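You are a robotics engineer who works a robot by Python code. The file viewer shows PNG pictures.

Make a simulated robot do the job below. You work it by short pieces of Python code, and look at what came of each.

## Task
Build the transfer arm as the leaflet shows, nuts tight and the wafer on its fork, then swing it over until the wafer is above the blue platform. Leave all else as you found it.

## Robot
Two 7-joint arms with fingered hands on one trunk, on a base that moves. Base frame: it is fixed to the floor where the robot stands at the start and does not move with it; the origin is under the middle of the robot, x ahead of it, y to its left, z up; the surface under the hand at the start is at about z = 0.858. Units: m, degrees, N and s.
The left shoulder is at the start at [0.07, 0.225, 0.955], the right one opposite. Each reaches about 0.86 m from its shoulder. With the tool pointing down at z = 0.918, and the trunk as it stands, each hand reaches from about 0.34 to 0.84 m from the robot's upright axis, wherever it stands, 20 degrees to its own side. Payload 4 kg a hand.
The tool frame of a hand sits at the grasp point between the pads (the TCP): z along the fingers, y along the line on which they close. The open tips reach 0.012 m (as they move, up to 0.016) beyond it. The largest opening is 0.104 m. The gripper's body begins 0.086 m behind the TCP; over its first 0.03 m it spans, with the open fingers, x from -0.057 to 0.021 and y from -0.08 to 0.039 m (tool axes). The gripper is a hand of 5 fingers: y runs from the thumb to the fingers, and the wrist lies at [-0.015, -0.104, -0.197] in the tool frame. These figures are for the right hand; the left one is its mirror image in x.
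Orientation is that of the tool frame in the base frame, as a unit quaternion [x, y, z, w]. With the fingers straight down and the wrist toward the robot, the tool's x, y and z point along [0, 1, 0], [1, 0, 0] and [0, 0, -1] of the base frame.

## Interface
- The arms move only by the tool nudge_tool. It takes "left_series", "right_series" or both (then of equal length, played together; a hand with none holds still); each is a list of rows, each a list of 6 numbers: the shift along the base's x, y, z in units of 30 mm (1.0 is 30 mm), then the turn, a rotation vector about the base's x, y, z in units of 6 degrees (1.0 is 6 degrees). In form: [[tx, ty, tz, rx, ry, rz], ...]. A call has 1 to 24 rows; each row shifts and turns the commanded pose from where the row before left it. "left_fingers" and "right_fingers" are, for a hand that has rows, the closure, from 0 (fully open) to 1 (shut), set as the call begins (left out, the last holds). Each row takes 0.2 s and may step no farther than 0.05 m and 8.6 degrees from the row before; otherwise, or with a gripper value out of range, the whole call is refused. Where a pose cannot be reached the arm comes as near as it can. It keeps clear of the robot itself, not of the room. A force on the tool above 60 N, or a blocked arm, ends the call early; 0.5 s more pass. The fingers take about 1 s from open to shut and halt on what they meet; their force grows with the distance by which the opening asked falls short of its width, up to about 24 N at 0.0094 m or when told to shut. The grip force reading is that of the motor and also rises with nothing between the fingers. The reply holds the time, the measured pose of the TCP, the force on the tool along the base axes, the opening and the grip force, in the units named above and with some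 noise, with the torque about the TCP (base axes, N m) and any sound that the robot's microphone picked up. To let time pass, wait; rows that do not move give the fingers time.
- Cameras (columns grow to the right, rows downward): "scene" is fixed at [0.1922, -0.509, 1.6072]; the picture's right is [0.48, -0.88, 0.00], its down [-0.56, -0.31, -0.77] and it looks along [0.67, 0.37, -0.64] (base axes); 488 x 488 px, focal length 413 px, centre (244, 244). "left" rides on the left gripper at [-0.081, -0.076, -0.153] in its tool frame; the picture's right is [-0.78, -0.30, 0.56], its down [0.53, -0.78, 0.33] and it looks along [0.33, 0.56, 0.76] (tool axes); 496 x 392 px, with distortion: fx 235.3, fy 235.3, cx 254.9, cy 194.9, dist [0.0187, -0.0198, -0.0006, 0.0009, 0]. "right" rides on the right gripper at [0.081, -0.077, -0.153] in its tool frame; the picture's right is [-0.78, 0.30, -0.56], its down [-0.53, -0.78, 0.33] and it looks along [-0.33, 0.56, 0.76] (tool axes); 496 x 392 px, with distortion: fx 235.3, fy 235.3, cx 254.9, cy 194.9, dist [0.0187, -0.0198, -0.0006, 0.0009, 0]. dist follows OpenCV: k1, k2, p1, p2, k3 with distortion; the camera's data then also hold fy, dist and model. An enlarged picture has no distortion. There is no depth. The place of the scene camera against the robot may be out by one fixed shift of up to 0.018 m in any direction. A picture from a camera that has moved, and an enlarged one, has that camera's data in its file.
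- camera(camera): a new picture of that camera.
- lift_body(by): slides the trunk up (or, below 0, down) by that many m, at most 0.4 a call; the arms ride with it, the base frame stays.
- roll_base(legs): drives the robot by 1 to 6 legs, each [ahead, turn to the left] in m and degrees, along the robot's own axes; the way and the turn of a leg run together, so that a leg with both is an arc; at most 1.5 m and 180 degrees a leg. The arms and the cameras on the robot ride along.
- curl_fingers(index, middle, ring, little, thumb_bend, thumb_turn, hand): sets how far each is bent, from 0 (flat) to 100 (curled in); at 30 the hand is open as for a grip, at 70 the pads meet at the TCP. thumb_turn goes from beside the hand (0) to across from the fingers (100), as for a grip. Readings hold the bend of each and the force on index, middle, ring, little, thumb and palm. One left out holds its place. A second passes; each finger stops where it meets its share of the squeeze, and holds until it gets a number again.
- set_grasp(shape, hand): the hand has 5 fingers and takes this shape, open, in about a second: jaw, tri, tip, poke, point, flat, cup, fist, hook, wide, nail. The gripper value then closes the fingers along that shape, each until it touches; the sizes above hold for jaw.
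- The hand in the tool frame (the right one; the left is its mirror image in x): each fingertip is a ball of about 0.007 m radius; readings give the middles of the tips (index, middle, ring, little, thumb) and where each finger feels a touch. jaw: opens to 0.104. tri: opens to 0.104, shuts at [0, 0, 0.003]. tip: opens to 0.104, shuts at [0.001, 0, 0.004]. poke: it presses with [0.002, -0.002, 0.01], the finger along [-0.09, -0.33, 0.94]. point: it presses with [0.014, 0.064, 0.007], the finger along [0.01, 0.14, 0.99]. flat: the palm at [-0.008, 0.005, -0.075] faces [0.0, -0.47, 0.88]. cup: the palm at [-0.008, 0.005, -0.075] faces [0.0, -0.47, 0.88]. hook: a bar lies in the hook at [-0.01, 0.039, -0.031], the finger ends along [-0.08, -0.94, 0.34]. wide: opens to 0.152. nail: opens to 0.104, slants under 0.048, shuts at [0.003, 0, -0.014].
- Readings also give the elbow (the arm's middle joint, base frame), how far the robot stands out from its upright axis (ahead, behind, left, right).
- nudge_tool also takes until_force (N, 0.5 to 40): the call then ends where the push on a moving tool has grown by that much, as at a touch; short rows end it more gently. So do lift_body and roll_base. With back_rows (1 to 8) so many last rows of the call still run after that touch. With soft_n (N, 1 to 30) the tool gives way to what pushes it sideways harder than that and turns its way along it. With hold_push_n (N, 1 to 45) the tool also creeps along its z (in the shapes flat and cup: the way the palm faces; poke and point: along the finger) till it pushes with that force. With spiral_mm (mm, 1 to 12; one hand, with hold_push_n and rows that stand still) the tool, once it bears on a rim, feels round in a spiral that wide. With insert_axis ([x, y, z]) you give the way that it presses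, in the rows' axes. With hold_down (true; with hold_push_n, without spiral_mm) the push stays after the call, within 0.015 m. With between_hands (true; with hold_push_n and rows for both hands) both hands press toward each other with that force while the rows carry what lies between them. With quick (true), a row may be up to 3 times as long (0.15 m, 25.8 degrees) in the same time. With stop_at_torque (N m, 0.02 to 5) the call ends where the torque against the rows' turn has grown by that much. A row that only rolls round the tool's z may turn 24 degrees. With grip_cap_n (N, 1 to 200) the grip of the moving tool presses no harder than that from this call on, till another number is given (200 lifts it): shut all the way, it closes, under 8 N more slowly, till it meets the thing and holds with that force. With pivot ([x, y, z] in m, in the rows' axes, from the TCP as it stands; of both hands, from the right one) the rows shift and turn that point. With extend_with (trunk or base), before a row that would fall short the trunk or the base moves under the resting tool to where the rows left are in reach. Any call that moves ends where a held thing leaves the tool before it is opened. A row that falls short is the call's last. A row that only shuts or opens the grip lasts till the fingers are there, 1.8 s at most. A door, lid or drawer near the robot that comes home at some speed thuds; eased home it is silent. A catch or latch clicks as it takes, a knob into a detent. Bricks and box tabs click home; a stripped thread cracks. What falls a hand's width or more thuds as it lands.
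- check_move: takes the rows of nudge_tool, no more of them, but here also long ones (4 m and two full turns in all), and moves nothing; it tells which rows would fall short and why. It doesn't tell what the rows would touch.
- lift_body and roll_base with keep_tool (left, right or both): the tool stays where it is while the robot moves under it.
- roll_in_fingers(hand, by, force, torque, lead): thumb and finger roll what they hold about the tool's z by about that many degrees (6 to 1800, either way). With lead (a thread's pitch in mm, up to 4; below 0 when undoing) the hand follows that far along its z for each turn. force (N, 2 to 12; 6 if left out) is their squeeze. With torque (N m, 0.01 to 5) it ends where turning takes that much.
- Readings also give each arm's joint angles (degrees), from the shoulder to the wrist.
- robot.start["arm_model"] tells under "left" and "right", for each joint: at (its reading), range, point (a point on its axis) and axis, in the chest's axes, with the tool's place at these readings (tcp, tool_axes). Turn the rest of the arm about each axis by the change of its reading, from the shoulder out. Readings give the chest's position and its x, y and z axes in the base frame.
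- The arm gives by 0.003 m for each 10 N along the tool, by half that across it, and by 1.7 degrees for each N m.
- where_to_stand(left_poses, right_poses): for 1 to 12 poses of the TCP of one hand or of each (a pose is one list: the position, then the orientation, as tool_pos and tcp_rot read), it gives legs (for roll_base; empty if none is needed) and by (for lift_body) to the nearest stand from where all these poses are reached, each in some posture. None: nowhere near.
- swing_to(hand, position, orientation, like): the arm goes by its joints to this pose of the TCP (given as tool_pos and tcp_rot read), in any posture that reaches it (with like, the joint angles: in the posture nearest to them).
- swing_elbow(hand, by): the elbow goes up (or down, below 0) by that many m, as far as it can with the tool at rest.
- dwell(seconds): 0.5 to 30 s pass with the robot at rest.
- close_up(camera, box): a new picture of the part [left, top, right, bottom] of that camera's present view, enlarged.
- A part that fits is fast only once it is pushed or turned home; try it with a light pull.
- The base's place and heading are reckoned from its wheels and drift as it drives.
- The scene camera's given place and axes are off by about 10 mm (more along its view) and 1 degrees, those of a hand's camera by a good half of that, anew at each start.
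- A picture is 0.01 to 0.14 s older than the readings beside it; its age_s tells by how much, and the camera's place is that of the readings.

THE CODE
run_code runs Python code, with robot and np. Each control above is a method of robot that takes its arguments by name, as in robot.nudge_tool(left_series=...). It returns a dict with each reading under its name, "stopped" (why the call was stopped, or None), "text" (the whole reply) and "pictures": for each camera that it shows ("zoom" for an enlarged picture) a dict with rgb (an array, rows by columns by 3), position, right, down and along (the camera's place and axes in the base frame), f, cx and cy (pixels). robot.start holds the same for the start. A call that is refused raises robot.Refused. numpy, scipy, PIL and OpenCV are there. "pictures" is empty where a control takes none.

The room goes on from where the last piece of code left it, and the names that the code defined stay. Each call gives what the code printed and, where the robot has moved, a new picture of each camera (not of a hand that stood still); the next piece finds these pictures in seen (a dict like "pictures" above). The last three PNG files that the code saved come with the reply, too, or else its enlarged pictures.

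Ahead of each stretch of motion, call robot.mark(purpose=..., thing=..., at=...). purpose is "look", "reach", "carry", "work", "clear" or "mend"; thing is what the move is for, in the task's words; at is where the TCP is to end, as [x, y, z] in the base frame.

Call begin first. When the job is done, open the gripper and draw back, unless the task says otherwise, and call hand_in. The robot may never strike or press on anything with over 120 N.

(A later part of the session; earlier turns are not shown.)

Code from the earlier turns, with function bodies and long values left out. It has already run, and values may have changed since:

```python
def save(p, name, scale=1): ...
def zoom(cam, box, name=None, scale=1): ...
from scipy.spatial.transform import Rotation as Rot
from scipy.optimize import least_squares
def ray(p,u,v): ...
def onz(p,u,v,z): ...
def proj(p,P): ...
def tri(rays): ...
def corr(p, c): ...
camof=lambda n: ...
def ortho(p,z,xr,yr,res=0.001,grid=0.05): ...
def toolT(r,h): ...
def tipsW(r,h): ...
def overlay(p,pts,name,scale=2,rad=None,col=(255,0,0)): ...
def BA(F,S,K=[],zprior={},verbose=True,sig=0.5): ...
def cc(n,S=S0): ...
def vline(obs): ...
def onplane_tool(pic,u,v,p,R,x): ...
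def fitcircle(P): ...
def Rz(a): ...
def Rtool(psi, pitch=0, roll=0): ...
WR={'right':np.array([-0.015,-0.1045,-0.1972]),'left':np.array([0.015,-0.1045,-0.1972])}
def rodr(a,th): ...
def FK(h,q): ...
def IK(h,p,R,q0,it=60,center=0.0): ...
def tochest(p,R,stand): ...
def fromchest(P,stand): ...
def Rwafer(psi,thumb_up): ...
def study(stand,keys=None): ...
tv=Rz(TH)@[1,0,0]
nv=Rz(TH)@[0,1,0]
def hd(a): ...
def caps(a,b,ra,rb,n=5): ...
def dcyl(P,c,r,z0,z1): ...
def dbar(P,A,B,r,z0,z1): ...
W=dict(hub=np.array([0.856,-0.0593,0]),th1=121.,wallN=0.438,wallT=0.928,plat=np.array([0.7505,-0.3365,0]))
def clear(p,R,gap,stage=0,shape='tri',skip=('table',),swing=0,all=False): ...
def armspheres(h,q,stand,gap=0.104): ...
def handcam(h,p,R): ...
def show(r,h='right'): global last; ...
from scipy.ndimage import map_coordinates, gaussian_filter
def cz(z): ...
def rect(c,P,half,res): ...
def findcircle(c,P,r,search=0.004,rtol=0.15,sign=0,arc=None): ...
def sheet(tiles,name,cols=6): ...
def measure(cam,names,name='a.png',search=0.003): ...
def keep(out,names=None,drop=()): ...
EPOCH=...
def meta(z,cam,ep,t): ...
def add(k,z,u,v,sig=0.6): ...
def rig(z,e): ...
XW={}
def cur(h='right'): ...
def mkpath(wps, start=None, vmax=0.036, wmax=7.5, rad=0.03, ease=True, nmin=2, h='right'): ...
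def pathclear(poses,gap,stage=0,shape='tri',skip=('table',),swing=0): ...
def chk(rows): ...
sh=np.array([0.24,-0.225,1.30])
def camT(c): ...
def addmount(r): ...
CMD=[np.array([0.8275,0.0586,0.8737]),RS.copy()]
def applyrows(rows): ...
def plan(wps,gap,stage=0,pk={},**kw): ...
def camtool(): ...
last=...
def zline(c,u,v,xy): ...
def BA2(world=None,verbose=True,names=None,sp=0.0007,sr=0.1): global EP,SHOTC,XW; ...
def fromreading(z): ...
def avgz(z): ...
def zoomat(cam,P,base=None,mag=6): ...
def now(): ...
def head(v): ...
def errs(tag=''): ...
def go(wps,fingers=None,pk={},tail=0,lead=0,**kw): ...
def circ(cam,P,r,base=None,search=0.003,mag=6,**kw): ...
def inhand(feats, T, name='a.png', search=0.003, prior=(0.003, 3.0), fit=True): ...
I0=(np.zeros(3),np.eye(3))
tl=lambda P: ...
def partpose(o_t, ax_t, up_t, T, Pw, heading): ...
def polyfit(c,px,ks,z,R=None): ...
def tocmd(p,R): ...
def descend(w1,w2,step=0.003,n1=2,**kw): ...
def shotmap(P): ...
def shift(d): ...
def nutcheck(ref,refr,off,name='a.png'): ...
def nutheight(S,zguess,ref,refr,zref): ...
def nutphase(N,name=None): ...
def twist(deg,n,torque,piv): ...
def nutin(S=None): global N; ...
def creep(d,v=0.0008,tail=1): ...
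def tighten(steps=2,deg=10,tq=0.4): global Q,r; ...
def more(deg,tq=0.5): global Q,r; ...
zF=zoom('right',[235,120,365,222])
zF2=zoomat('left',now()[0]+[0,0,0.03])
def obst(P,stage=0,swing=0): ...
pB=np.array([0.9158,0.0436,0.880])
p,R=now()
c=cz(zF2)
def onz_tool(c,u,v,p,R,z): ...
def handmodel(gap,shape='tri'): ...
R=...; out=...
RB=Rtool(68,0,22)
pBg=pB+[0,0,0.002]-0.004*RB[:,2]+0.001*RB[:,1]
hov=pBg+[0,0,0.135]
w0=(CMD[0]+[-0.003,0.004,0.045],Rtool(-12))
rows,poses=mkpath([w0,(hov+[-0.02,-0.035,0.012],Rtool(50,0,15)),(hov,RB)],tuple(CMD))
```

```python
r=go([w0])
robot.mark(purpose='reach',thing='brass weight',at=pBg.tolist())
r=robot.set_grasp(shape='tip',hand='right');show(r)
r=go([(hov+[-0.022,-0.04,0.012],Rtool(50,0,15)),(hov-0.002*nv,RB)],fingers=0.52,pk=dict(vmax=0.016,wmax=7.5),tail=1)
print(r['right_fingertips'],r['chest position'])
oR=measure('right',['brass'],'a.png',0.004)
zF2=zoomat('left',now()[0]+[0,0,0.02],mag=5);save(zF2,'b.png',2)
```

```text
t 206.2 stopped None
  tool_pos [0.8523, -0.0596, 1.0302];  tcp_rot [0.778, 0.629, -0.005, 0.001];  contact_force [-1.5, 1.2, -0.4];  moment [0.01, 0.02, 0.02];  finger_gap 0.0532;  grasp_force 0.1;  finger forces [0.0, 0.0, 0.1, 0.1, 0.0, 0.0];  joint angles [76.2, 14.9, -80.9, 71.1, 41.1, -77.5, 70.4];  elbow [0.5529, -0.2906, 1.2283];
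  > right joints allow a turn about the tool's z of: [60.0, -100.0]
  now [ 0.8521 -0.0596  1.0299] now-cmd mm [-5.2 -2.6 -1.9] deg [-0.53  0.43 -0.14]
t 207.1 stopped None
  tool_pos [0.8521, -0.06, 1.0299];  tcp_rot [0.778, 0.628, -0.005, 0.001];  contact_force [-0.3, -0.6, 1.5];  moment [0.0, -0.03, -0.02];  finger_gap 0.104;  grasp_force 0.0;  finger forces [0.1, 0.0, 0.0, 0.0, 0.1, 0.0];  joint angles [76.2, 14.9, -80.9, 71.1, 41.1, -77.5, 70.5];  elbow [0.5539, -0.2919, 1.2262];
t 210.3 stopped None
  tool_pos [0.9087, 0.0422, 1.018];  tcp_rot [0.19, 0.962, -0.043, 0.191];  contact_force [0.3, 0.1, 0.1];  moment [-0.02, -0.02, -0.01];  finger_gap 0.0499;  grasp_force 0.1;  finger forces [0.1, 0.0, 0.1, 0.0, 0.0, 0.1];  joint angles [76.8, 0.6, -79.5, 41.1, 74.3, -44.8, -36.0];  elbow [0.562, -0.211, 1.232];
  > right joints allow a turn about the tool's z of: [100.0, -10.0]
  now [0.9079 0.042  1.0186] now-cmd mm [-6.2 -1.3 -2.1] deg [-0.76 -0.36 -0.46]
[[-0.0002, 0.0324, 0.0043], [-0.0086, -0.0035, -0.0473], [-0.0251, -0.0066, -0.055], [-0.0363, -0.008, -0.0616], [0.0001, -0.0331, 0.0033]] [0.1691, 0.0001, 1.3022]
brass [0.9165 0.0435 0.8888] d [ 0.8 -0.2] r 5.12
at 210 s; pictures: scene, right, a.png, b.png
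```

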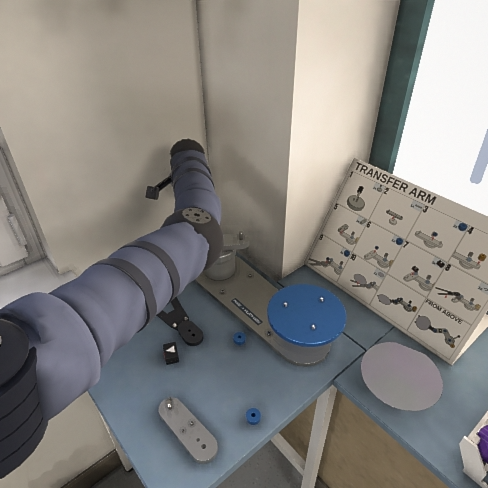

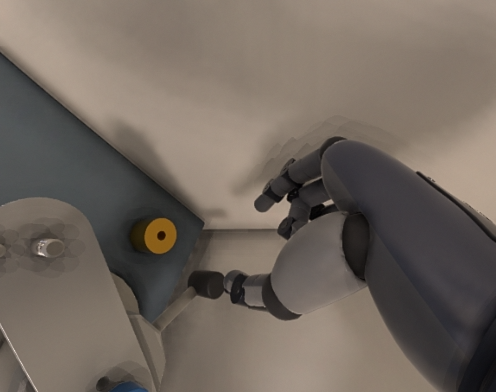

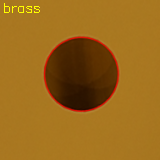

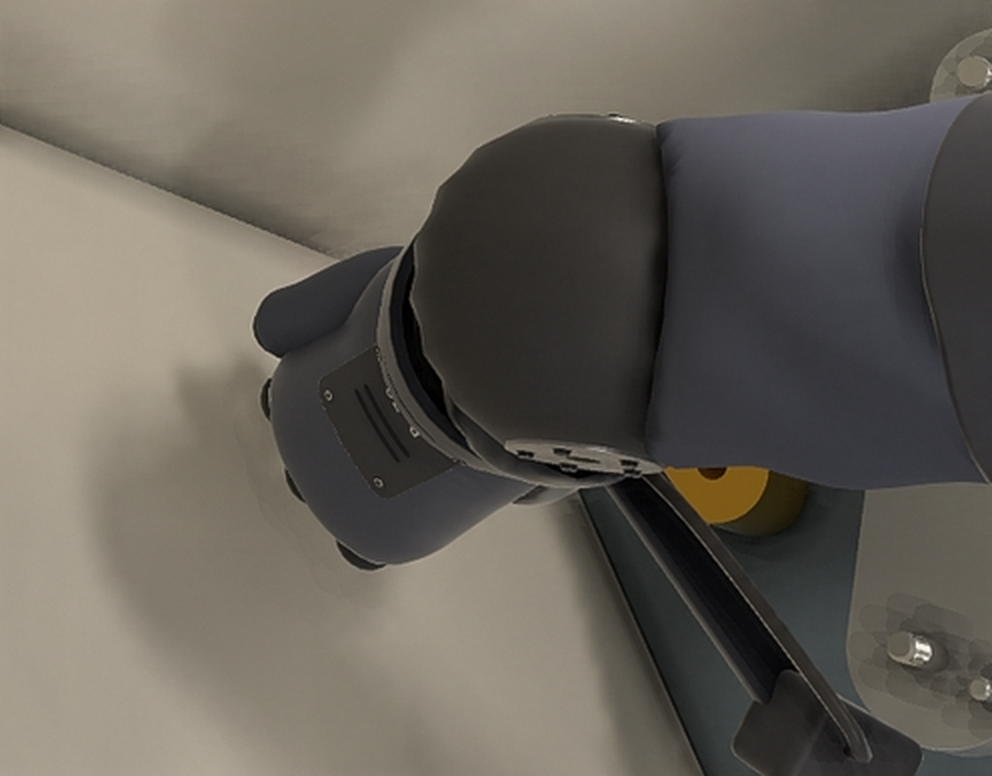

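```python
CMD[:]=now()
tg=pBg+[0.0006,-0.0002,0]-0.0007*nv
r=go([(np.r_[tg[:2],CMD[0][2]-0.004],RB)],pk=dict(vmax=0.002,ease=False),tail=1)
p,R=now();print('off',np.round((p-tg)*1000,1),[clear(np.r_[p[:2],z_],R,0.05,2,'tip',all=True) for z_ in(0.96,0.92,tg[2])])
if np.linalg.norm((p-tg)[:2])<0.003:
    r=robot.lift_body(by=float(tg[2]-p[2]),until_force=6);show(r);print(r['chest position']);CMD[0]=CMD[0]+[0,0,tg[2]-p[2]];errs()
    oR=measure('right',['brass'],'a.png',0.004)
    p,R=now();Qb=onz(cz(oR['brass'][0]),*oR['brass'][1],0.8888);print('brass axis at tip height in tool',R.T@(Qb-[0,0,0.007]-p))
```

```text
t 211.8 stopped None
  tool_pos [0.9154, 0.044, 1.0152];  tcp_rot [0.188, 0.963, -0.033, 0.188];  contact_force [0.4, -0.4, -0.3];  moment [0.0, -0.02, -0.02];  finger_gap 0.0499;  grasp_force 0.1;  finger forces [0.0, 0.0, 0.0, 0.1, 0.0, 0.0];  joint angles [77.6, -1.5, -80.7, 35.3, 80.5, -43.1, -41.7];  elbow [0.5629, -0.2008, 1.2343];
  > right joints allow a turn about the tool's z of: [10.0, -10.0]
  now [0.9163 0.0433 1.0155] now-cmd mm [ 1.1 -1.   0.9] deg [ 0.35 -0.19 -0.01]
off [  1.1  -1.  129.8] [{'wall': 0.011, 'hub': 0.035, 'knob': 0.011}, {'wall': 0.011, 'hub': 0.031, 'knob': 0.015, 'link1': 0.031}, {'wall': 0.011, 'plate': 0.022, 'hub': 0.029, 'knob': 0.011, 'link1': 0.01, 'nut1': 0.023}]
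t 220.3 stopped None
  tool_pos [0.9171, 0.0439, 0.8854];  tcp_rot [0.188, 0.963, -0.033, 0.188];  contact_force [0.5, 1.2, 0.0];  moment [0.01, 0.0, -0.01];  finger_gap 0.0499;  grasp_force 0.1;  finger forces [0.0, 0.0, 0.0, 0.0, 0.1, 0.0];  joint angles [77.6, -1.7, -81.2, 35.0, 81.0, -42.6, -41.9];  elbow [0.561, -0.1979, 1.1067];
[0.17, -0.0005, 1.1722]
  now [0.9177 0.0445 0.886 ] now-cmd mm [2.5 0.2 1.3] deg [ 0.39 -0.24 -0.04]
brass [0.9161 0.0468 0.8888] d [0.4 3.1] r 4.13
brass axis at tip height in tool [0.0038 0.0015 0.0031]
at 220 s; pictures: scene, right, left, a.png
```

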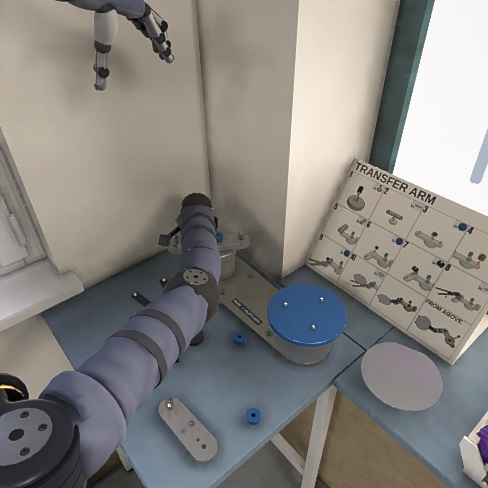

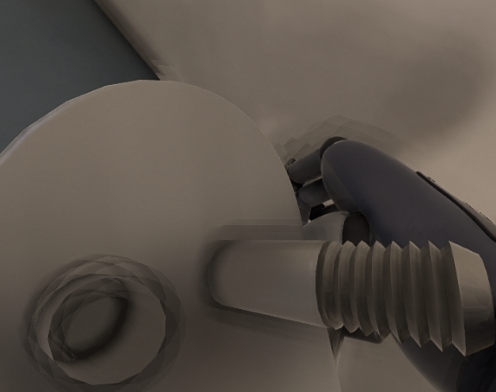

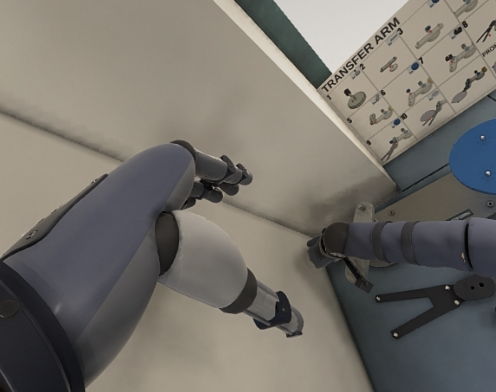

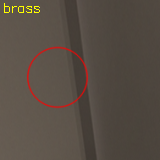

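```python
zz_=robot.camera(camera='right')['pictures']['right'];zz_.update(cam='right',epoch=EPOCH,t=last['time_s']);zz_=avgz(zz_);c=cz(zz_)
E=W['hub']+0.1*hd(123.0)
def cylpts(xy,r,zs): return [np.r_[xy[:2]+r*hd(a)[:2],z_] for z_ in zs for a in range(0,360,15)]
overlay(c,cylpts(E,0.004,[0.970,0.9825,0.993])+cylpts(E+0.016*hd(194),0.003,[0.970,0.978])+cylpts(E,0.024,[0.970]),'a.png')
print(c['position'],E)
```

```text
[0.7768 0.025  0.9905] [0.8002 0.0234 0.    ]
at 220 s; pictures: a.png
```

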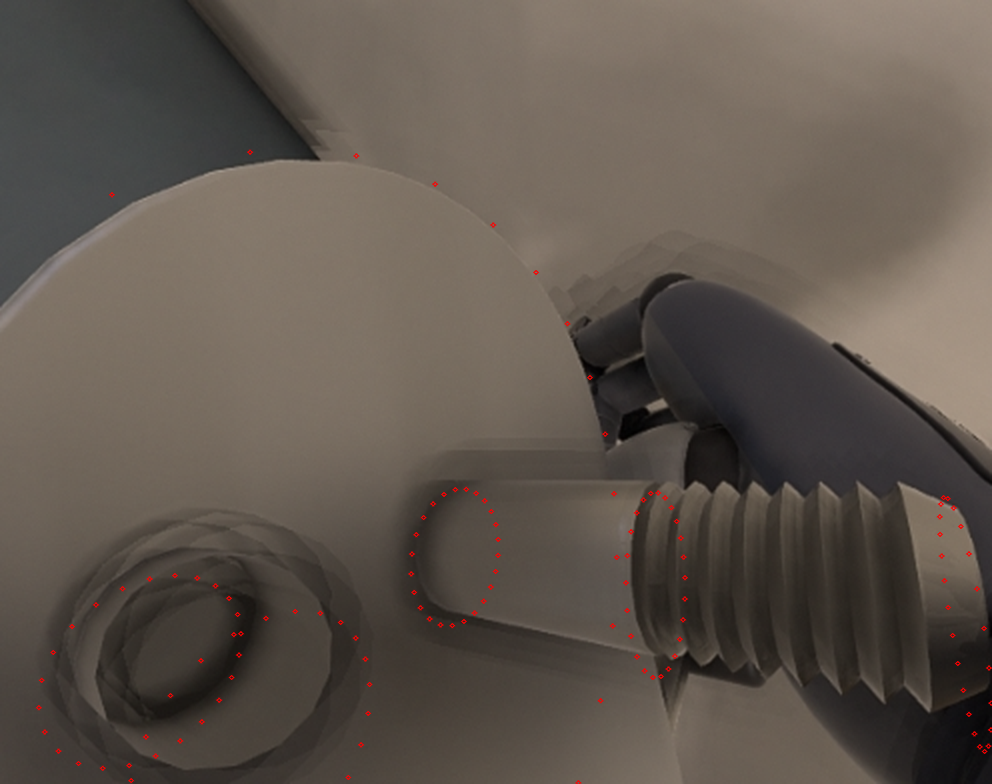

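```python
r=creep(0.002*hd(158),v=0.0007,tail=0)
p,R=now();print('brass in tool',R.T@(np.array([0.9158,0.0436,0.882])-p))
r=robot.nudge_tool(right_series=[[0]*6]*7,right_fingers=1.0,grip_cap_n=18);show(r);print(r['right_fingertips'],r.get('right_touch'));errs()
pg,Rg=now()
```

```text
t 221.0 stopped None
  tool_pos [0.9155, 0.0443, 0.8852];  tcp_rot [0.188, 0.963, -0.033, 0.188];  contact_force [0.5, -0.4, 0.3];  moment [0.01, 0.02, 0.01];  finger_gap 0.0499;  grasp_force 0.2;  finger forces [0.0, 0.1, 0.0, 0.0, 0.1, 0.0];  joint angles [77.5, -1.2, -81.4, 35.9, 80.6, -42.6, -41.1];  elbow [0.5579, -0.1998, 1.104];
  > right joints allow a turn about the tool's z of: [10.0, -10.0]
  now [0.9156 0.0446 0.8857] now-cmd mm [ 2.3 -0.4  0.9] deg [ 0.31 -0.17 -0.  ]
brass in tool [ 0.0009 -0.0008  0.0036]
t 223.5 stopped None
  tool_pos [0.9159, 0.044, 0.885];  tcp_rot [0.188, 0.963, -0.032, 0.188];  contact_force [0.5, -0.8, 0.4];  moment [0.03, -0.01, 0.0];  finger_gap 0.0319;  grasp_force 18.1;  finger forces [16.2, 0.1, 0.0, 0.0, 16.5, 0.1];  joint angles [77.5, -1.2, -81.4, 36.0, 80.6, -42.6, -41.1];  elbow [0.5579, -0.1998, 1.104];
  > right joints allow a turn about the tool's z of: [10.0, -10.0]
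[[0.0005, 0.0232, 0.0037], [-0.009, -0.0036, -0.0585], [-0.0255, -0.0052, -0.0649], [-0.0374, -0.0053, -0.07], [0.001, -0.024, 0.0024]] [[0.0011, 0.0188, 0.0041], None, None, None, [0.0005, -0.019, 0.0028]]
  now [0.916  0.0442 0.8855] now-cmd mm [ 2.7 -0.7  0.7] deg [ 0.39 -0.2   0.01]
at 224 s; pictures: scene, right
```

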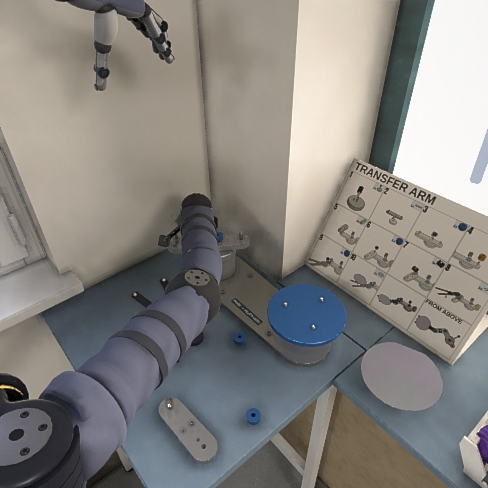

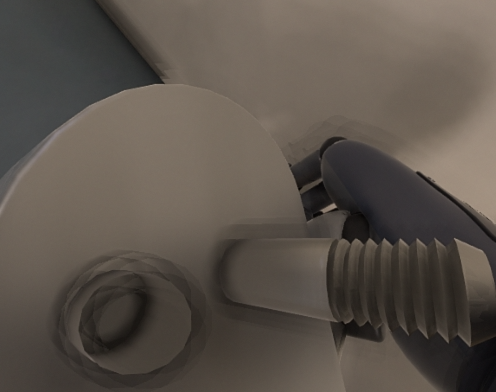

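```python
br_t=Rg.T@(np.array([0.9159,0.0438,0.8888])-pg);bup_t=Rg.T@[0,0,1.]
PEG=W['hub']+0.06*hd(123-180)
robot.mark(purpose='carry',thing='brass weight onto its peg',at=[PEG[0],PEG[1],0.997])
r=robot.lift_body(by=0.15);show(r);CMD[:]=now()
FB={'hole':(br_t,0.005,dict(sign=1)),'rim':(br_t,0.019,dict(rtol=0.03,mag=5))}
pts=inhand(FB,I0,'a.png',fit=False);print(br_t,pts)
RP=Rz(40-68)@Rg;pP=PEG+[0,0,0.993+0.012+0.031]-RP@br_t
print(pP,clear(pP-[0,0,0.035],RP,0.052,2,'tip',all=True))
wps=[(np.array([0.885,-0.03,1.045]),Rz(-14)@Rg),(pP,RP)]
plan(wps,0.04,2,shape='tip')
```

```text
t 225.8 stopped None
  tool_pos [0.9164, 0.0457, 1.0333];  tcp_rot [0.188, 0.964, -0.033, 0.187];  contact_force [-0.2, -0.3, -3.4];  moment [0.0, -0.01, 0.0];  finger_gap 0.032;  grasp_force 18.3;  finger forces [16.3, 0.1, 0.1, 0.0, 16.3, 0.0];  joint angles [77.4, -1.4, -81.1, 35.8, 80.3, -42.8, -41.1];  elbow [0.5605, -0.1981, 1.2542];
[-0.0013 -0.0004 -0.003 ] {'hole': array([ 0.0003, -0.    , -0.0037]), 'rim': array([ 0.0004, -0.    , -0.0037])}
[ 0.8877 -0.1105  1.0327] {'back': 0.021, 'hub': 0.038, 'link1': 0.019}
(0.0207, 'back', 5, 6) every row is in reach
 6
at 226 s; pictures: scene, right, left, a.png
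```

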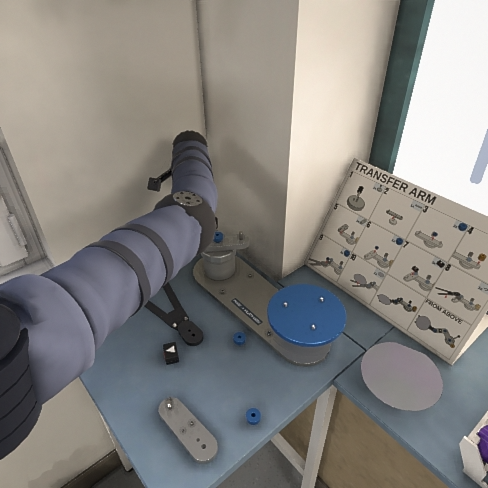

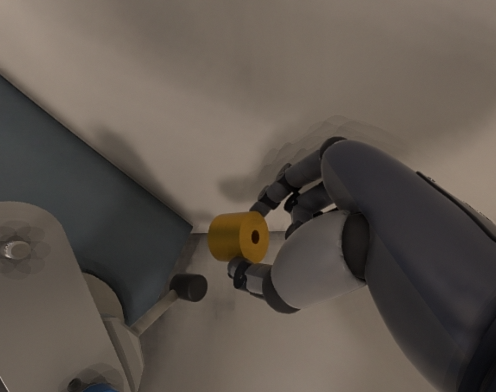

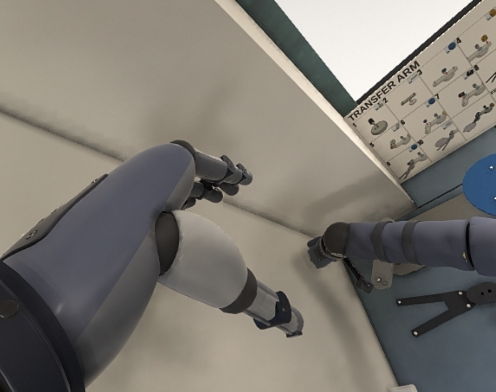

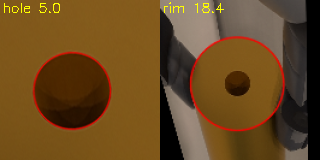

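```python
r=go(wps,pk=dict(vmax=0.028),tail=1)
def edgefit(c,model,x0,sig,iters=4,rng=8,name=None,sm=1.0):
    # model(x)-> (N,3) points, (N,3) tangents in world; sig: prior widths
    I=gaussian_filter(np.log(c['rgb'].astype(float)+25),(sm,sm,0));gy=np.gradient(I,axis=0);gx=np.gradient(I,axis=1)
    x=np.array(x0,float);sig=np.array(sig,float);H,Wd=I.shape[:2]
    for it in range(iters):
        P,Tn=model(x);uv=proj(c,P);t2=proj(c,P+1e-4*Tn)-uv;t2/=np.linalg.norm(t2,axis=1)[:,None];nn=np.c_[-t2[:,1],t2[:,0]]
        rr=max(2.5,rng*(1-it/iters));s=np.arange(-rr,rr+.01,0.25);q=uv[:,None]+s[None,:,None]*nn[:,None]-0.5
        g=np.linalg.norm(np.stack([map_coordinates(gx[...,k],[q[...,1],q[...,0]],order=1)*nn[:,:1]+map_coordinates(gy[...,k],[q[...,1],q[...,0]],order=1)*nn[:,1:] for k in range(3)],-1),axis=-1)
        j=(g*np.exp(-0.5*(s/(1.2*rr))**2)).argmax(1);w=np.clip(g[np.arange(len(j)),j]/0.06,0,1)*(uv[:,0]>3)*(uv[:,0]<Wd-3)*(uv[:,1]>3)*(uv[:,1]<H-3);tg_=uv+s[j][:,None]*nn
        sol=least_squares(lambda y:np.r_[((proj(c,model(y)[0])-tg_)*nn).sum(1)*w/0.6,(y-x0)/sig],x,loss='cauchy',x_scale=sig);x=sol.x
    sd=np.sqrt(np.diag(np.linalg.inv(sol.jac.T@sol.jac)))
    if name: overlay(c,model(x)[0][::2],name)
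    return x,sd,float(np.median(np.abs(sol.fun[:-len(x)]))*0.6)
def ring(cen,A,r,z,a0=0,a1=360,n=48):
    a=np.radians(np.linspace(a0,a1,n,endpoint=(a1-a0)<360));return cen+np.c_[r*np.cos(a),r*np.sin(a),np.full(n,z)]@A.T,np.c_[-np.sin(a),np.cos(a),0*a]@A.T
def tiltA(x): return Rot.from_rotvec([x[0],x[1],0]).as_matrix()
def cat(L): return np.concatenate([l[0] for l in L]),np.concatenate([l[1] for l in L])
p,R=now();zB2=zoomat('right',p+R@br_t-[0,0,0.024],mag=3.2);c=cz(zB2);a0=head(c['position']-p)
def mbrass(x):
    A=tiltA(x[3:]);L=[ring(x[:3],A,0.019,0),ring(x[:3],A,0.0051,0,n=24),ring(x[:3],A,0.019,-0.030,a0-75,a0+60,30)]
    for sg in(-1,):
        a=np.radians(a0+sg*82);L.append((x[:3]+np.array([[0.019*np.cos(a),0.019*np.sin(a),z_] for z_ in np.linspace(-0.028,-0.014,8)])@A.T,np.tile(A[:,2],(8,1))))
    return cat(L)
xb,sd,e=edgefit(c,mbrass,np.r_[p+R@pts['hole'],0,0],[.003]*3+[.15]*2,name='a.png',iters=6,rng=12)
print(xb[:3],np.degrees(xb[3:]),sd[:3]*1000,np.degrees(sd[3:]),e,'in tool',R.T@(xb[:3]-p))
oR=measure('right',['m1_small','screw1'],'b.png',0.003)
```

```text
t 227.9 stopped None
  tool_pos [0.8872, -0.1103, 1.0336];  tcp_rot [0.416, 0.89, -0.078, 0.172];  contact_force [-0.8, -0.2, -3.2];  moment [0.04, 0.03, 0.0];  finger_gap 0.0321;  grasp_force 17.6;  finger forces [16.7, 0.0, 0.1, 0.1, 16.7, 0.0];  joint angles [78.2, 23.8, -88.0, 70.3, 52.3, -50.0, 11.1];  elbow [0.5424, -0.3429, 1.2605];
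  > right joints allow a turn about the tool's z of: [110.0, -60.0]
  now [ 0.8875 -0.1103  1.0345] now-cmd mm [-0.2  0.2  1.8] deg [-0.01  0.32 -0.05]
[ 0.8881 -0.1093  1.0359] [0.9214 1.2576] [0.1332 0.0591 0.1213] [0.1408 0.1235] 0.2560669365310763 in tool [-0.0002  0.0011 -0.0015]
m1_small [ 0.846  -0.0474  0.9697] d [ 0.4 -0.7] r 3.15
screw1 [ 0.7878 -0.1097  0.8771] d [ 0.5 -0.2] r 2.54
at 228 s; pictures: scene, right, a.png, b.png
```

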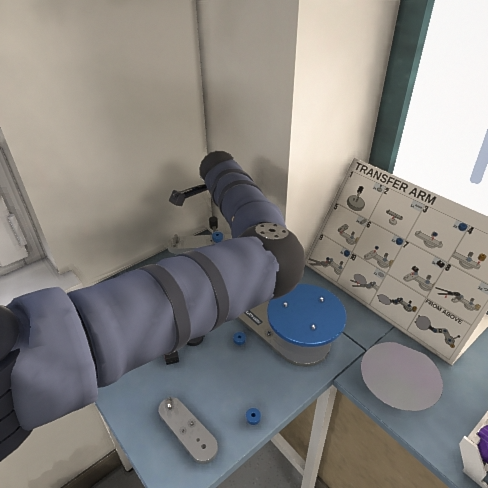

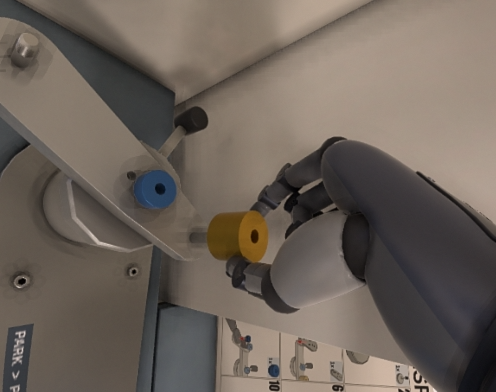

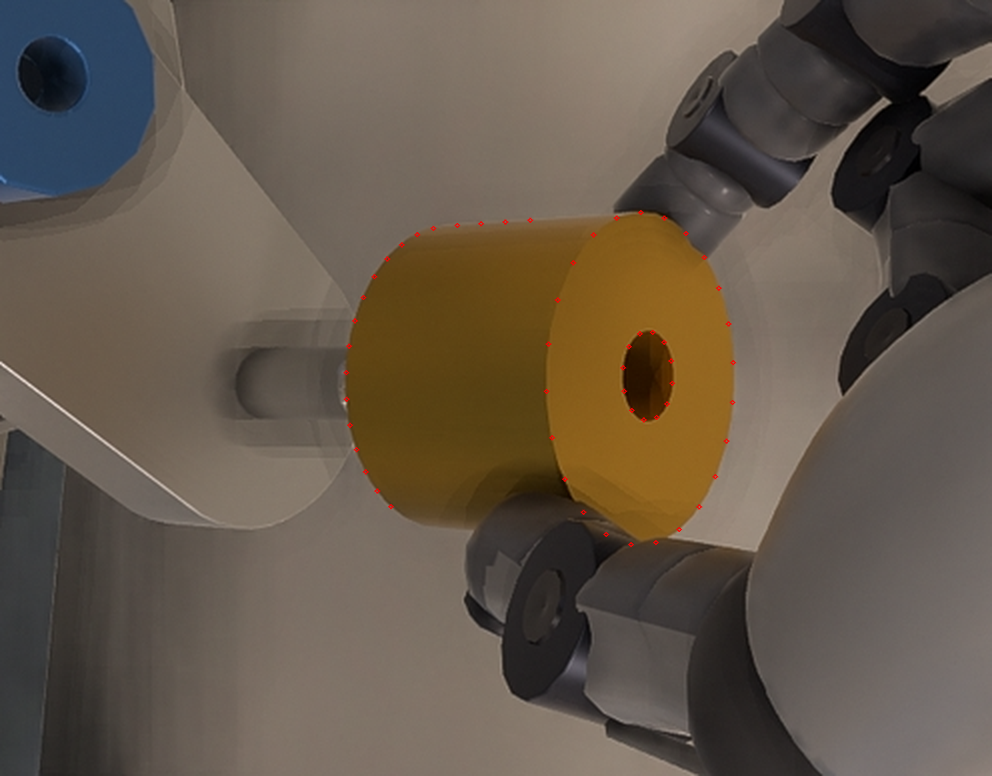

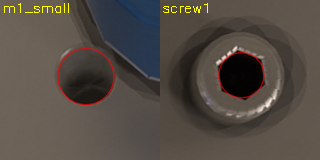

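```python
Qn,_,v1,_,_=circ('right',[0.8547,-0.0605,0.9875],0.00425,sign=1)
Qe,_,v2,_,_=circ('right',[0.8002,0.0234,0.993],0.004,rtol=0.08,search=0.003)
Qp,rp,v3,_,_=circ('right',PEG+[0,0,0.970],0.0045,rtol=0.12,search=0.003,arc=(a0-80,a0+80),sign=1)
sheet([v1,v2,v3],'a.png')
print(Qn,Qe,head(Qe-Qn),np.linalg.norm((Qe-Qn)[:2]),'peg by link',Qn+0.06*hd(head(Qn-Qe)),'peg direct',Qp,rp)
A=tiltA(xb[3:]);bot=xb[:3]-0.03*A[:,2];print('bottom',bot)
```

```text
[ 0.8544 -0.061   0.9875] [0.8006 0.0224 0.993 ] 122.80182061020462 0.09921865380501922 peg by link [ 0.8869 -0.1114  0.9875] peg direct [ 0.8863 -0.1093  0.97  ] 0.005071013570676508
bottom [ 0.8874 -0.1088  1.0059]
at 228 s; pictures: a.png
```

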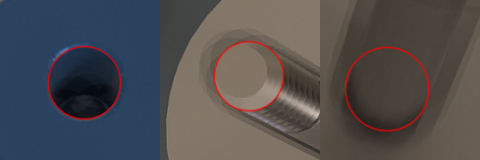

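```python
p,R=now();Rn_=A.T@R;bt=R.T@(bot-p)
w1=tocmd(np.array([0.886,-0.1095,0.998])-Rn_@bt,Rn_);w2=tocmd(np.array([0.886,-0.1095,0.966])-Rn_@bt,Rn_)
r=descend(w1,w2,step=0.0022,n1=4,until_force=5)
p,R=now();print('bottom',p+R@bt)
zB2=zoomat('right',PEG+[0,0,0.985],mag=3.2);save(zB2,'a.png',2)
```

```text
t 232.5 stopped stopped in row 19 (right hand): the force on the tool changed by as much as was asked; the commanded pose now lies on the row's line, as far along as the tool got
  tool_pos [0.8854, -0.11, 0.9959];  tcp_rot [0.414, 0.887, -0.084, 0.188];  contact_force [-1.5, 2.4, -1.9];  moment [-0.01, 0.06, 0.03];  finger_gap 0.0312;  grasp_force 18.0;  finger forces [17.9, 0.0, 0.1, 0.0, 17.4, 0.0];  joint angles [75.4, 22.9, -90.5, 69.0, 47.1, -46.6, 14.6];  elbow [0.5387, -0.335, 1.2439];
  > right joints allow a turn about the tool's z of: [110.0, -60.0]
  > stopped in row 19 (right hand): the force on the tool changed by as much as was asked; the commanded pose now lies on the row's line, as far along as the tool got
  now [ 0.8856 -0.1105  0.9965] now-cmd mm [0. 0. 0.] deg [0. 0. 0.]
bottom [ 0.8862 -0.1097  0.9679]
at 232 s; pictures: scene, right, a.png
```

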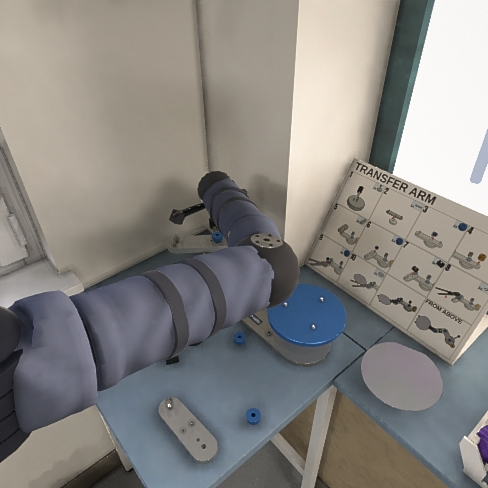

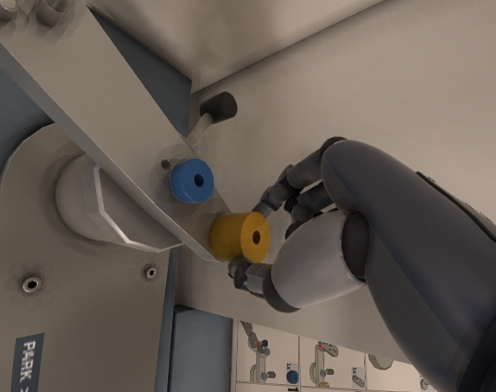

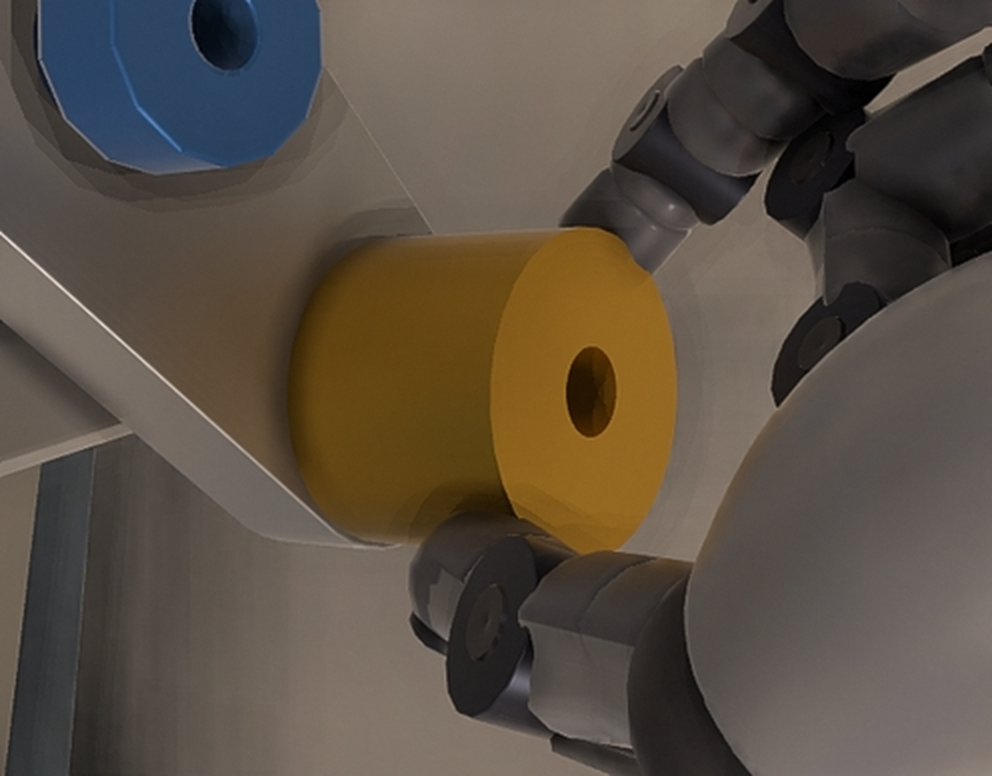

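```python
robot.mark(purpose='work',thing='brass weight, pressed home',at=(CMD[0]-[0,0,0.003]).tolist())
r=go([(CMD[0]+[0,0,-0.006],CMD[1])],pk=dict(vmax=0.0015,ease=False),until_force=10)
p,R=now();zB2=zoomat('right',PEG+[0,0,0.985],mag=3.2);c=cz(zB2);a0=head(c['position']-p)
xb,sd,e=edgefit(c,mbrass,np.r_[0.886,-0.1095,0.9995,0,0],[.003]*3+[.15]*2,name='a.png',iters=6,rng=12)
print(xb[:3],np.degrees(xb[3:]),e)
Qn,_,v1,_,_=circ('right',[0.8547,-0.0605,0.9875],0.00425,sign=1);print(Qn)
```

```text
t 233.7 stopped None
  tool_pos [0.8852, -0.1102, 0.9958];  tcp_rot [0.413, 0.887, -0.082, 0.189];  contact_force [-1.8, 2.4, 2.1];  moment [0.0, 0.03, -0.03];  finger_gap 0.0312;  grasp_force 17.8;  finger forces [18.5, 0.0, 0.0, 0.0, 17.7, 0.0];  joint angles [75.2, 22.9, -90.5, 68.9, 46.7, -46.3, 14.7];  elbow [0.5406, -0.3352, 1.2428];
  > right joints allow a turn about the tool's z of: [110.0, -60.0]
  now [ 0.8844 -0.1102  0.9967] now-cmd mm [-1.2  0.3  6.2] deg [ 0.13 -0.24  0.07]
[ 0.8859 -0.1103  0.9995] [0.0803 0.0428] 0.24882665019175926
[ 0.8534 -0.0611  0.9875]
at 234 s; pictures: scene, a.png
```

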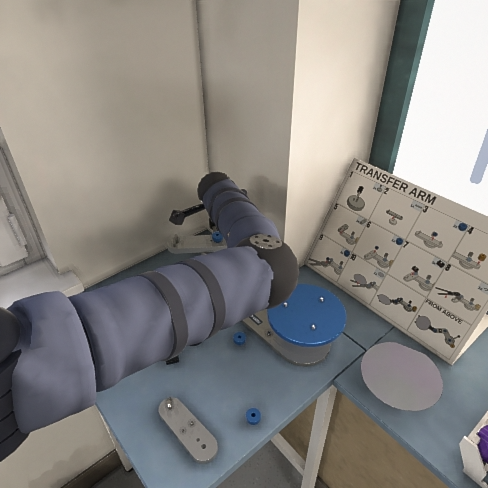

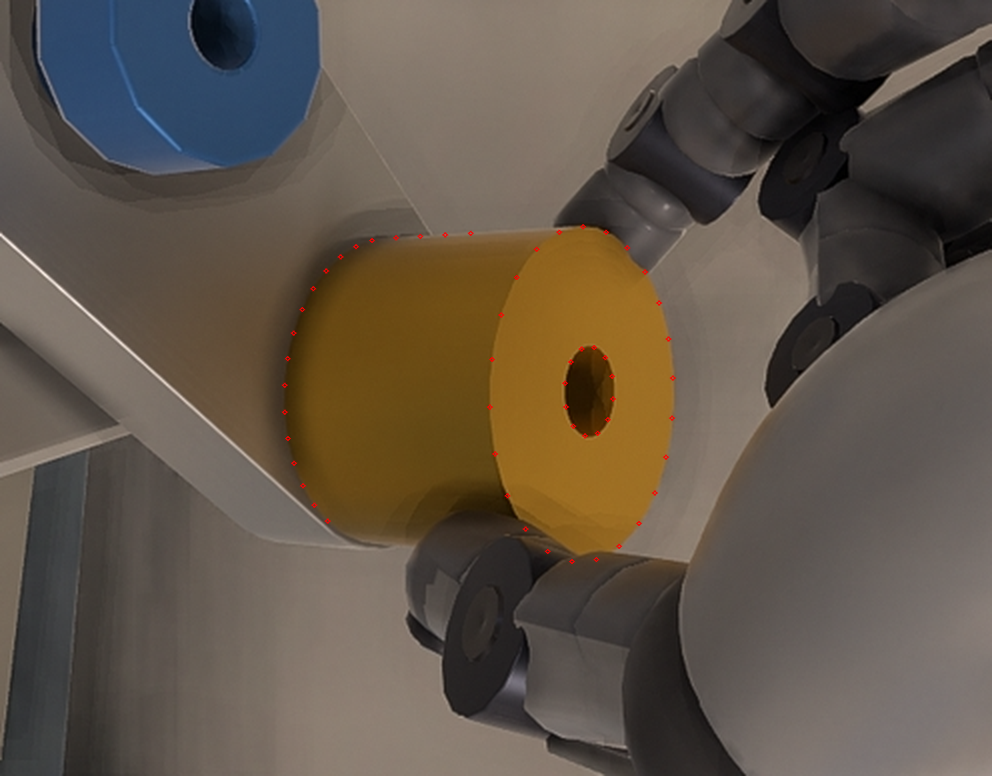

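```python
BA2(names=['l2_big','l2_small','l2_stud','l2_pin','l2_spA','l2_spB','long_stud','long_pin','l1_big'],sp=0.0005)
a2=head(XW['l2_stud']-XW['l2_big']);print(a2,head(XW['l2_small']-XW['l2_big']),head(XW['l2_pin']-XW['l2_stud'])-a2,head(XW['long_pin']-XW['long_stud'])-head(XW['long_stud']-XW['l1_big']))
pL2=XW['l2_big']+0.036*hd(a2);pL2[2]=0.8715;RL2=Rtool(a2-90)
p,R=now()
wps=[(p+[0,0,0.04],R),([0.80,-0.135,1.05],Rtool(25,0,15)),([0.56,-0.215,1.0],Rtool(-5)),(pL2+[0,0,0.045],RL2)]
plan(wps,0.055,3,shape='tip');plan(wps+[(pL2,RL2)],0.055,3,shape='tip')
```

```text
cost 39.9
scene [-2.8  2.   3.7] [ 0.62 -0.46  0.52] +- [1.7 1.3 1. ] [0.08 0.1  0.08]
left [-5.1  2.4  7.4] [0.02 0.32 0.43] +- [0.8 0.8 0.8] [0.11 0.1  0.09]
right [ 1.5  1.3 12.5] [-0.55  0.13 -0.07] +- [0.6 0.4 0.7] [0.08 0.09 0.07]
('right', 27.7) [-0.   0.1  0.2] [-0.06 -0.01  0.06]
('right', 36.1) [-0.4 -0.1 -0.3] [-0.   -0.09  0.01]
('right', 46.6) [ 0.3 -0.3 -0.2] [ 0.01 -0.01 -0.03]
('right', 53.2) [0.  0.  0.4] [0.01 0.02 0.03]
('right', 205.0) [-0.1  0.1 -0.2] [-0.07 -0.02 -0.05]
l1_big     [0.5562 0.0727 0.8743] [0.4 0.5 1. ] [0.4, 0.3, 0.1, 0.7, 0.2, 0.2]
l2_big     [ 0.4495 -0.2745  0.8723] [0.5 1.  2.5] [0.2, 0.1]
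l2_pin     [ 0.4926 -0.1697  0.8815] [0.6 0.5 1.7] [0.1, 0.1]
l2_small   [ 0.4546 -0.2596  0.8711] [0.5 1.1 3.1] [0.2, 0.6]
l2_spA     [ 0.4725 -0.2323  0.8843] [0.7 0.8 3.5] [0.1, 0.2]
l2_spB     [ 0.454  -0.2272  0.8805] [0.5 0.7 2.8] [0.4, 0.8]
l2_stud    [ 0.48   -0.1791  0.8935] [0.6 0.5 1.9] [0.7, 1.2]
long_pin   [ 0.5294 -0.0305  0.8836] [0.4 0.4 1. ] [1.1, 1.1, 0.5, 0.2, 0.5]
long_stud  [ 0.5177 -0.0194  0.898 ] [0.4 0.4 1. ] [1.9, 0.8, 1.7, 0.3, 1.3]
72.26077227920983 71.24504378017255 -35.677713940204285 69.14041576054447
(0.0076, 'brass', 0, 16) right hand would fall short: row 13, 14 (row 13: joint 4 at its end (1 is at the shoulder); short by 0.012 m and 1.0 degrees; another posture of the arm reaches the last pose; with extend_with the robot looks for a place from which the rows are in reach)
 16
(0.0075, 'brass', 0, 18) right hand would fall short: row 14, 15 (row 14: joint 4 at its end (1 is at the shoulder); short by 0.031 m and 3.0 degrees; another posture of the arm reaches the last pose; with extend_with the robot looks for a place from which the rows are in reach)
 18
at 234 s; pictures: scene
```

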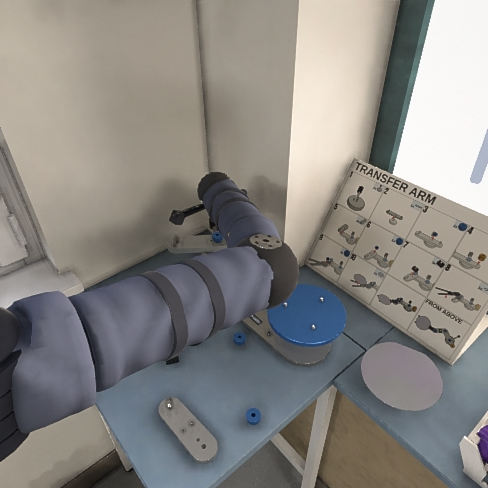

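```python
wps=[(p+[0,0,0.04],R),([0.79,-0.135,1.045],Rtool(25,0,15)),([0.60,-0.20,0.93],Rtool(0)),(pL2+[0,0,0.035],RL2)]
plan(wps,0.055,3,shape='tip');plan(wps+[(pL2,RL2)],0.055,3,shape='tip')
rows,poses=mkpath(wps,tuple(CMD));print([ (np.round(p_,3).tolist(),round(float(np.linalg.norm(p_+R_@WR['right']-[0.24,-0.225,1.322])),3)) for p_,R_ in poses[-6:]])
```

```text
(0.0076, 'brass', 0, 16) every row is in reach
 16
(0.0076, 'brass', 0, 17) every row is in reach
 17
[([0.601, -0.199, 0.933], 0.32), ([0.568, -0.209, 0.925], 0.3), ([0.535, -0.219, 0.919], 0.28), ([0.501, -0.229, 0.913], 0.263), ([0.472, -0.237, 0.908], 0.251), ([0.46, -0.24, 0.907], 0.247)]
at 234 s; pictures: scene
```

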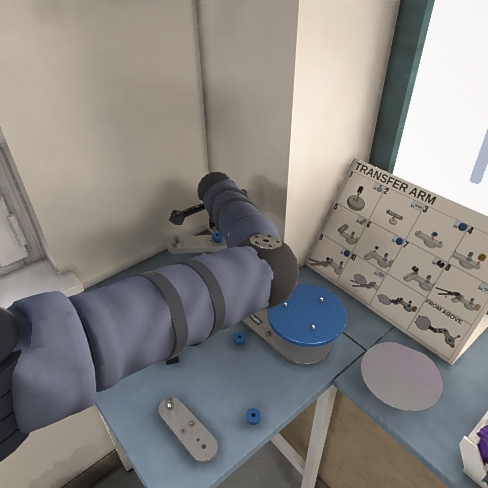

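```python
robot.mark(purpose='clear',thing='brass weight',at=(p+[0,0,0.04]).tolist())
rows=[[0,0,0.002/0.03,0,0,0]]*2
r=robot.nudge_tool(right_series=rows,right_fingers=0.48);applyrows(rows);show(r);errs()
robot.mark(purpose='reach',thing='short link',at=pL2.tolist())
r=go(wps,tail=1)
r=robot.set_grasp(shape='tri',hand='right');show(r);errs()
oR=measure('right',['l2_big','l2_small'],'a.png',0.003)
zL3=zoomat('right',XW['l2_big']+0.055*hd(a2),mag=2.2);save(zL3,'b.png',2)
zS3=zoomat('scene',[0.84,-0.035,0.975],mag=5.2);save(zS3,'c.png',2)
```

```text
t 234.6 stopped None
  tool_pos [0.886, -0.1123, 0.9952];  tcp_rot [0.414, 0.887, -0.084, 0.189];  contact_force [0.4, -0.5, 0.1];  moment [0.0, 0.0, 0.02];  finger_gap 0.0428;  grasp_force 0.0;  finger forces [0.1, 0.0, 0.0, 0.0, 0.0, 0.0];  joint angles [75.3, 23.1, -90.4, 69.0, 46.8, -46.5, 14.6];  elbow [0.5394, -0.3378, 1.2413];
  > right joints allow a turn about the tool's z of: [110.0, -60.0]
  now [ 0.8861 -0.112   0.9953] now-cmd mm [ 0.5 -1.5  0.8] deg [ 0.03 -0.12 -0.06]
t 238.4 stopped None
  tool_pos [0.4594, -0.2421, 0.9088];  tcp_rot [0.809, 0.588, 0.005, 0.0];  contact_force [-0.5, 0.7, 1.0];  moment [0.0, 0.01, 0.01];  finger_gap 0.0538;  grasp_force 0.0;  finger forces [0.0, 0.0, 0.0, 0.1, 0.1, 0.0];  joint angles [32.6, 66.3, -94.7, 142.5, -7.3, -86.7, 108.2];  elbow [0.3161, -0.5208, 1.1913];
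  > right joints allow a turn about the tool's z of: [50.0, -60.0]
  now [ 0.4608 -0.242   0.9095] now-cmd mm [ 0.3 -1.8  3. ] deg [ 0.3  -0.41 -0.21]
t 239.3 stopped None
  tool_pos [0.4595, -0.242, 0.9088];  tcp_rot [0.808, 0.589, 0.004, 0.0];  contact_force [-0.3, -0.4, -0.6];  moment [0.05, 0.04, -0.01];  finger_gap 0.0965;  grasp_force 0.1;  finger forces [0.0, 0.0, 0.0, 0.0, 0.0, 0.0];  joint angles [32.6, 66.3, -94.6, 142.4, -7.2, -86.7, 108.1];  elbow [0.3195, -0.5195, 1.1925];
  now [ 0.4608 -0.2418  0.9096] now-cmd mm [ 0.4 -1.6  3.1] deg [ 0.26 -0.34 -0.09]
l2_big [ 0.4497 -0.2749  0.8723] d [ 0.1 -0.4] r 4.28
l2_small [ 0.4548 -0.2604  0.8711] d [ 0.2 -0.8] r 3.33
at 240 s; pictures: scene, right, a.png, b.png, c.png
```

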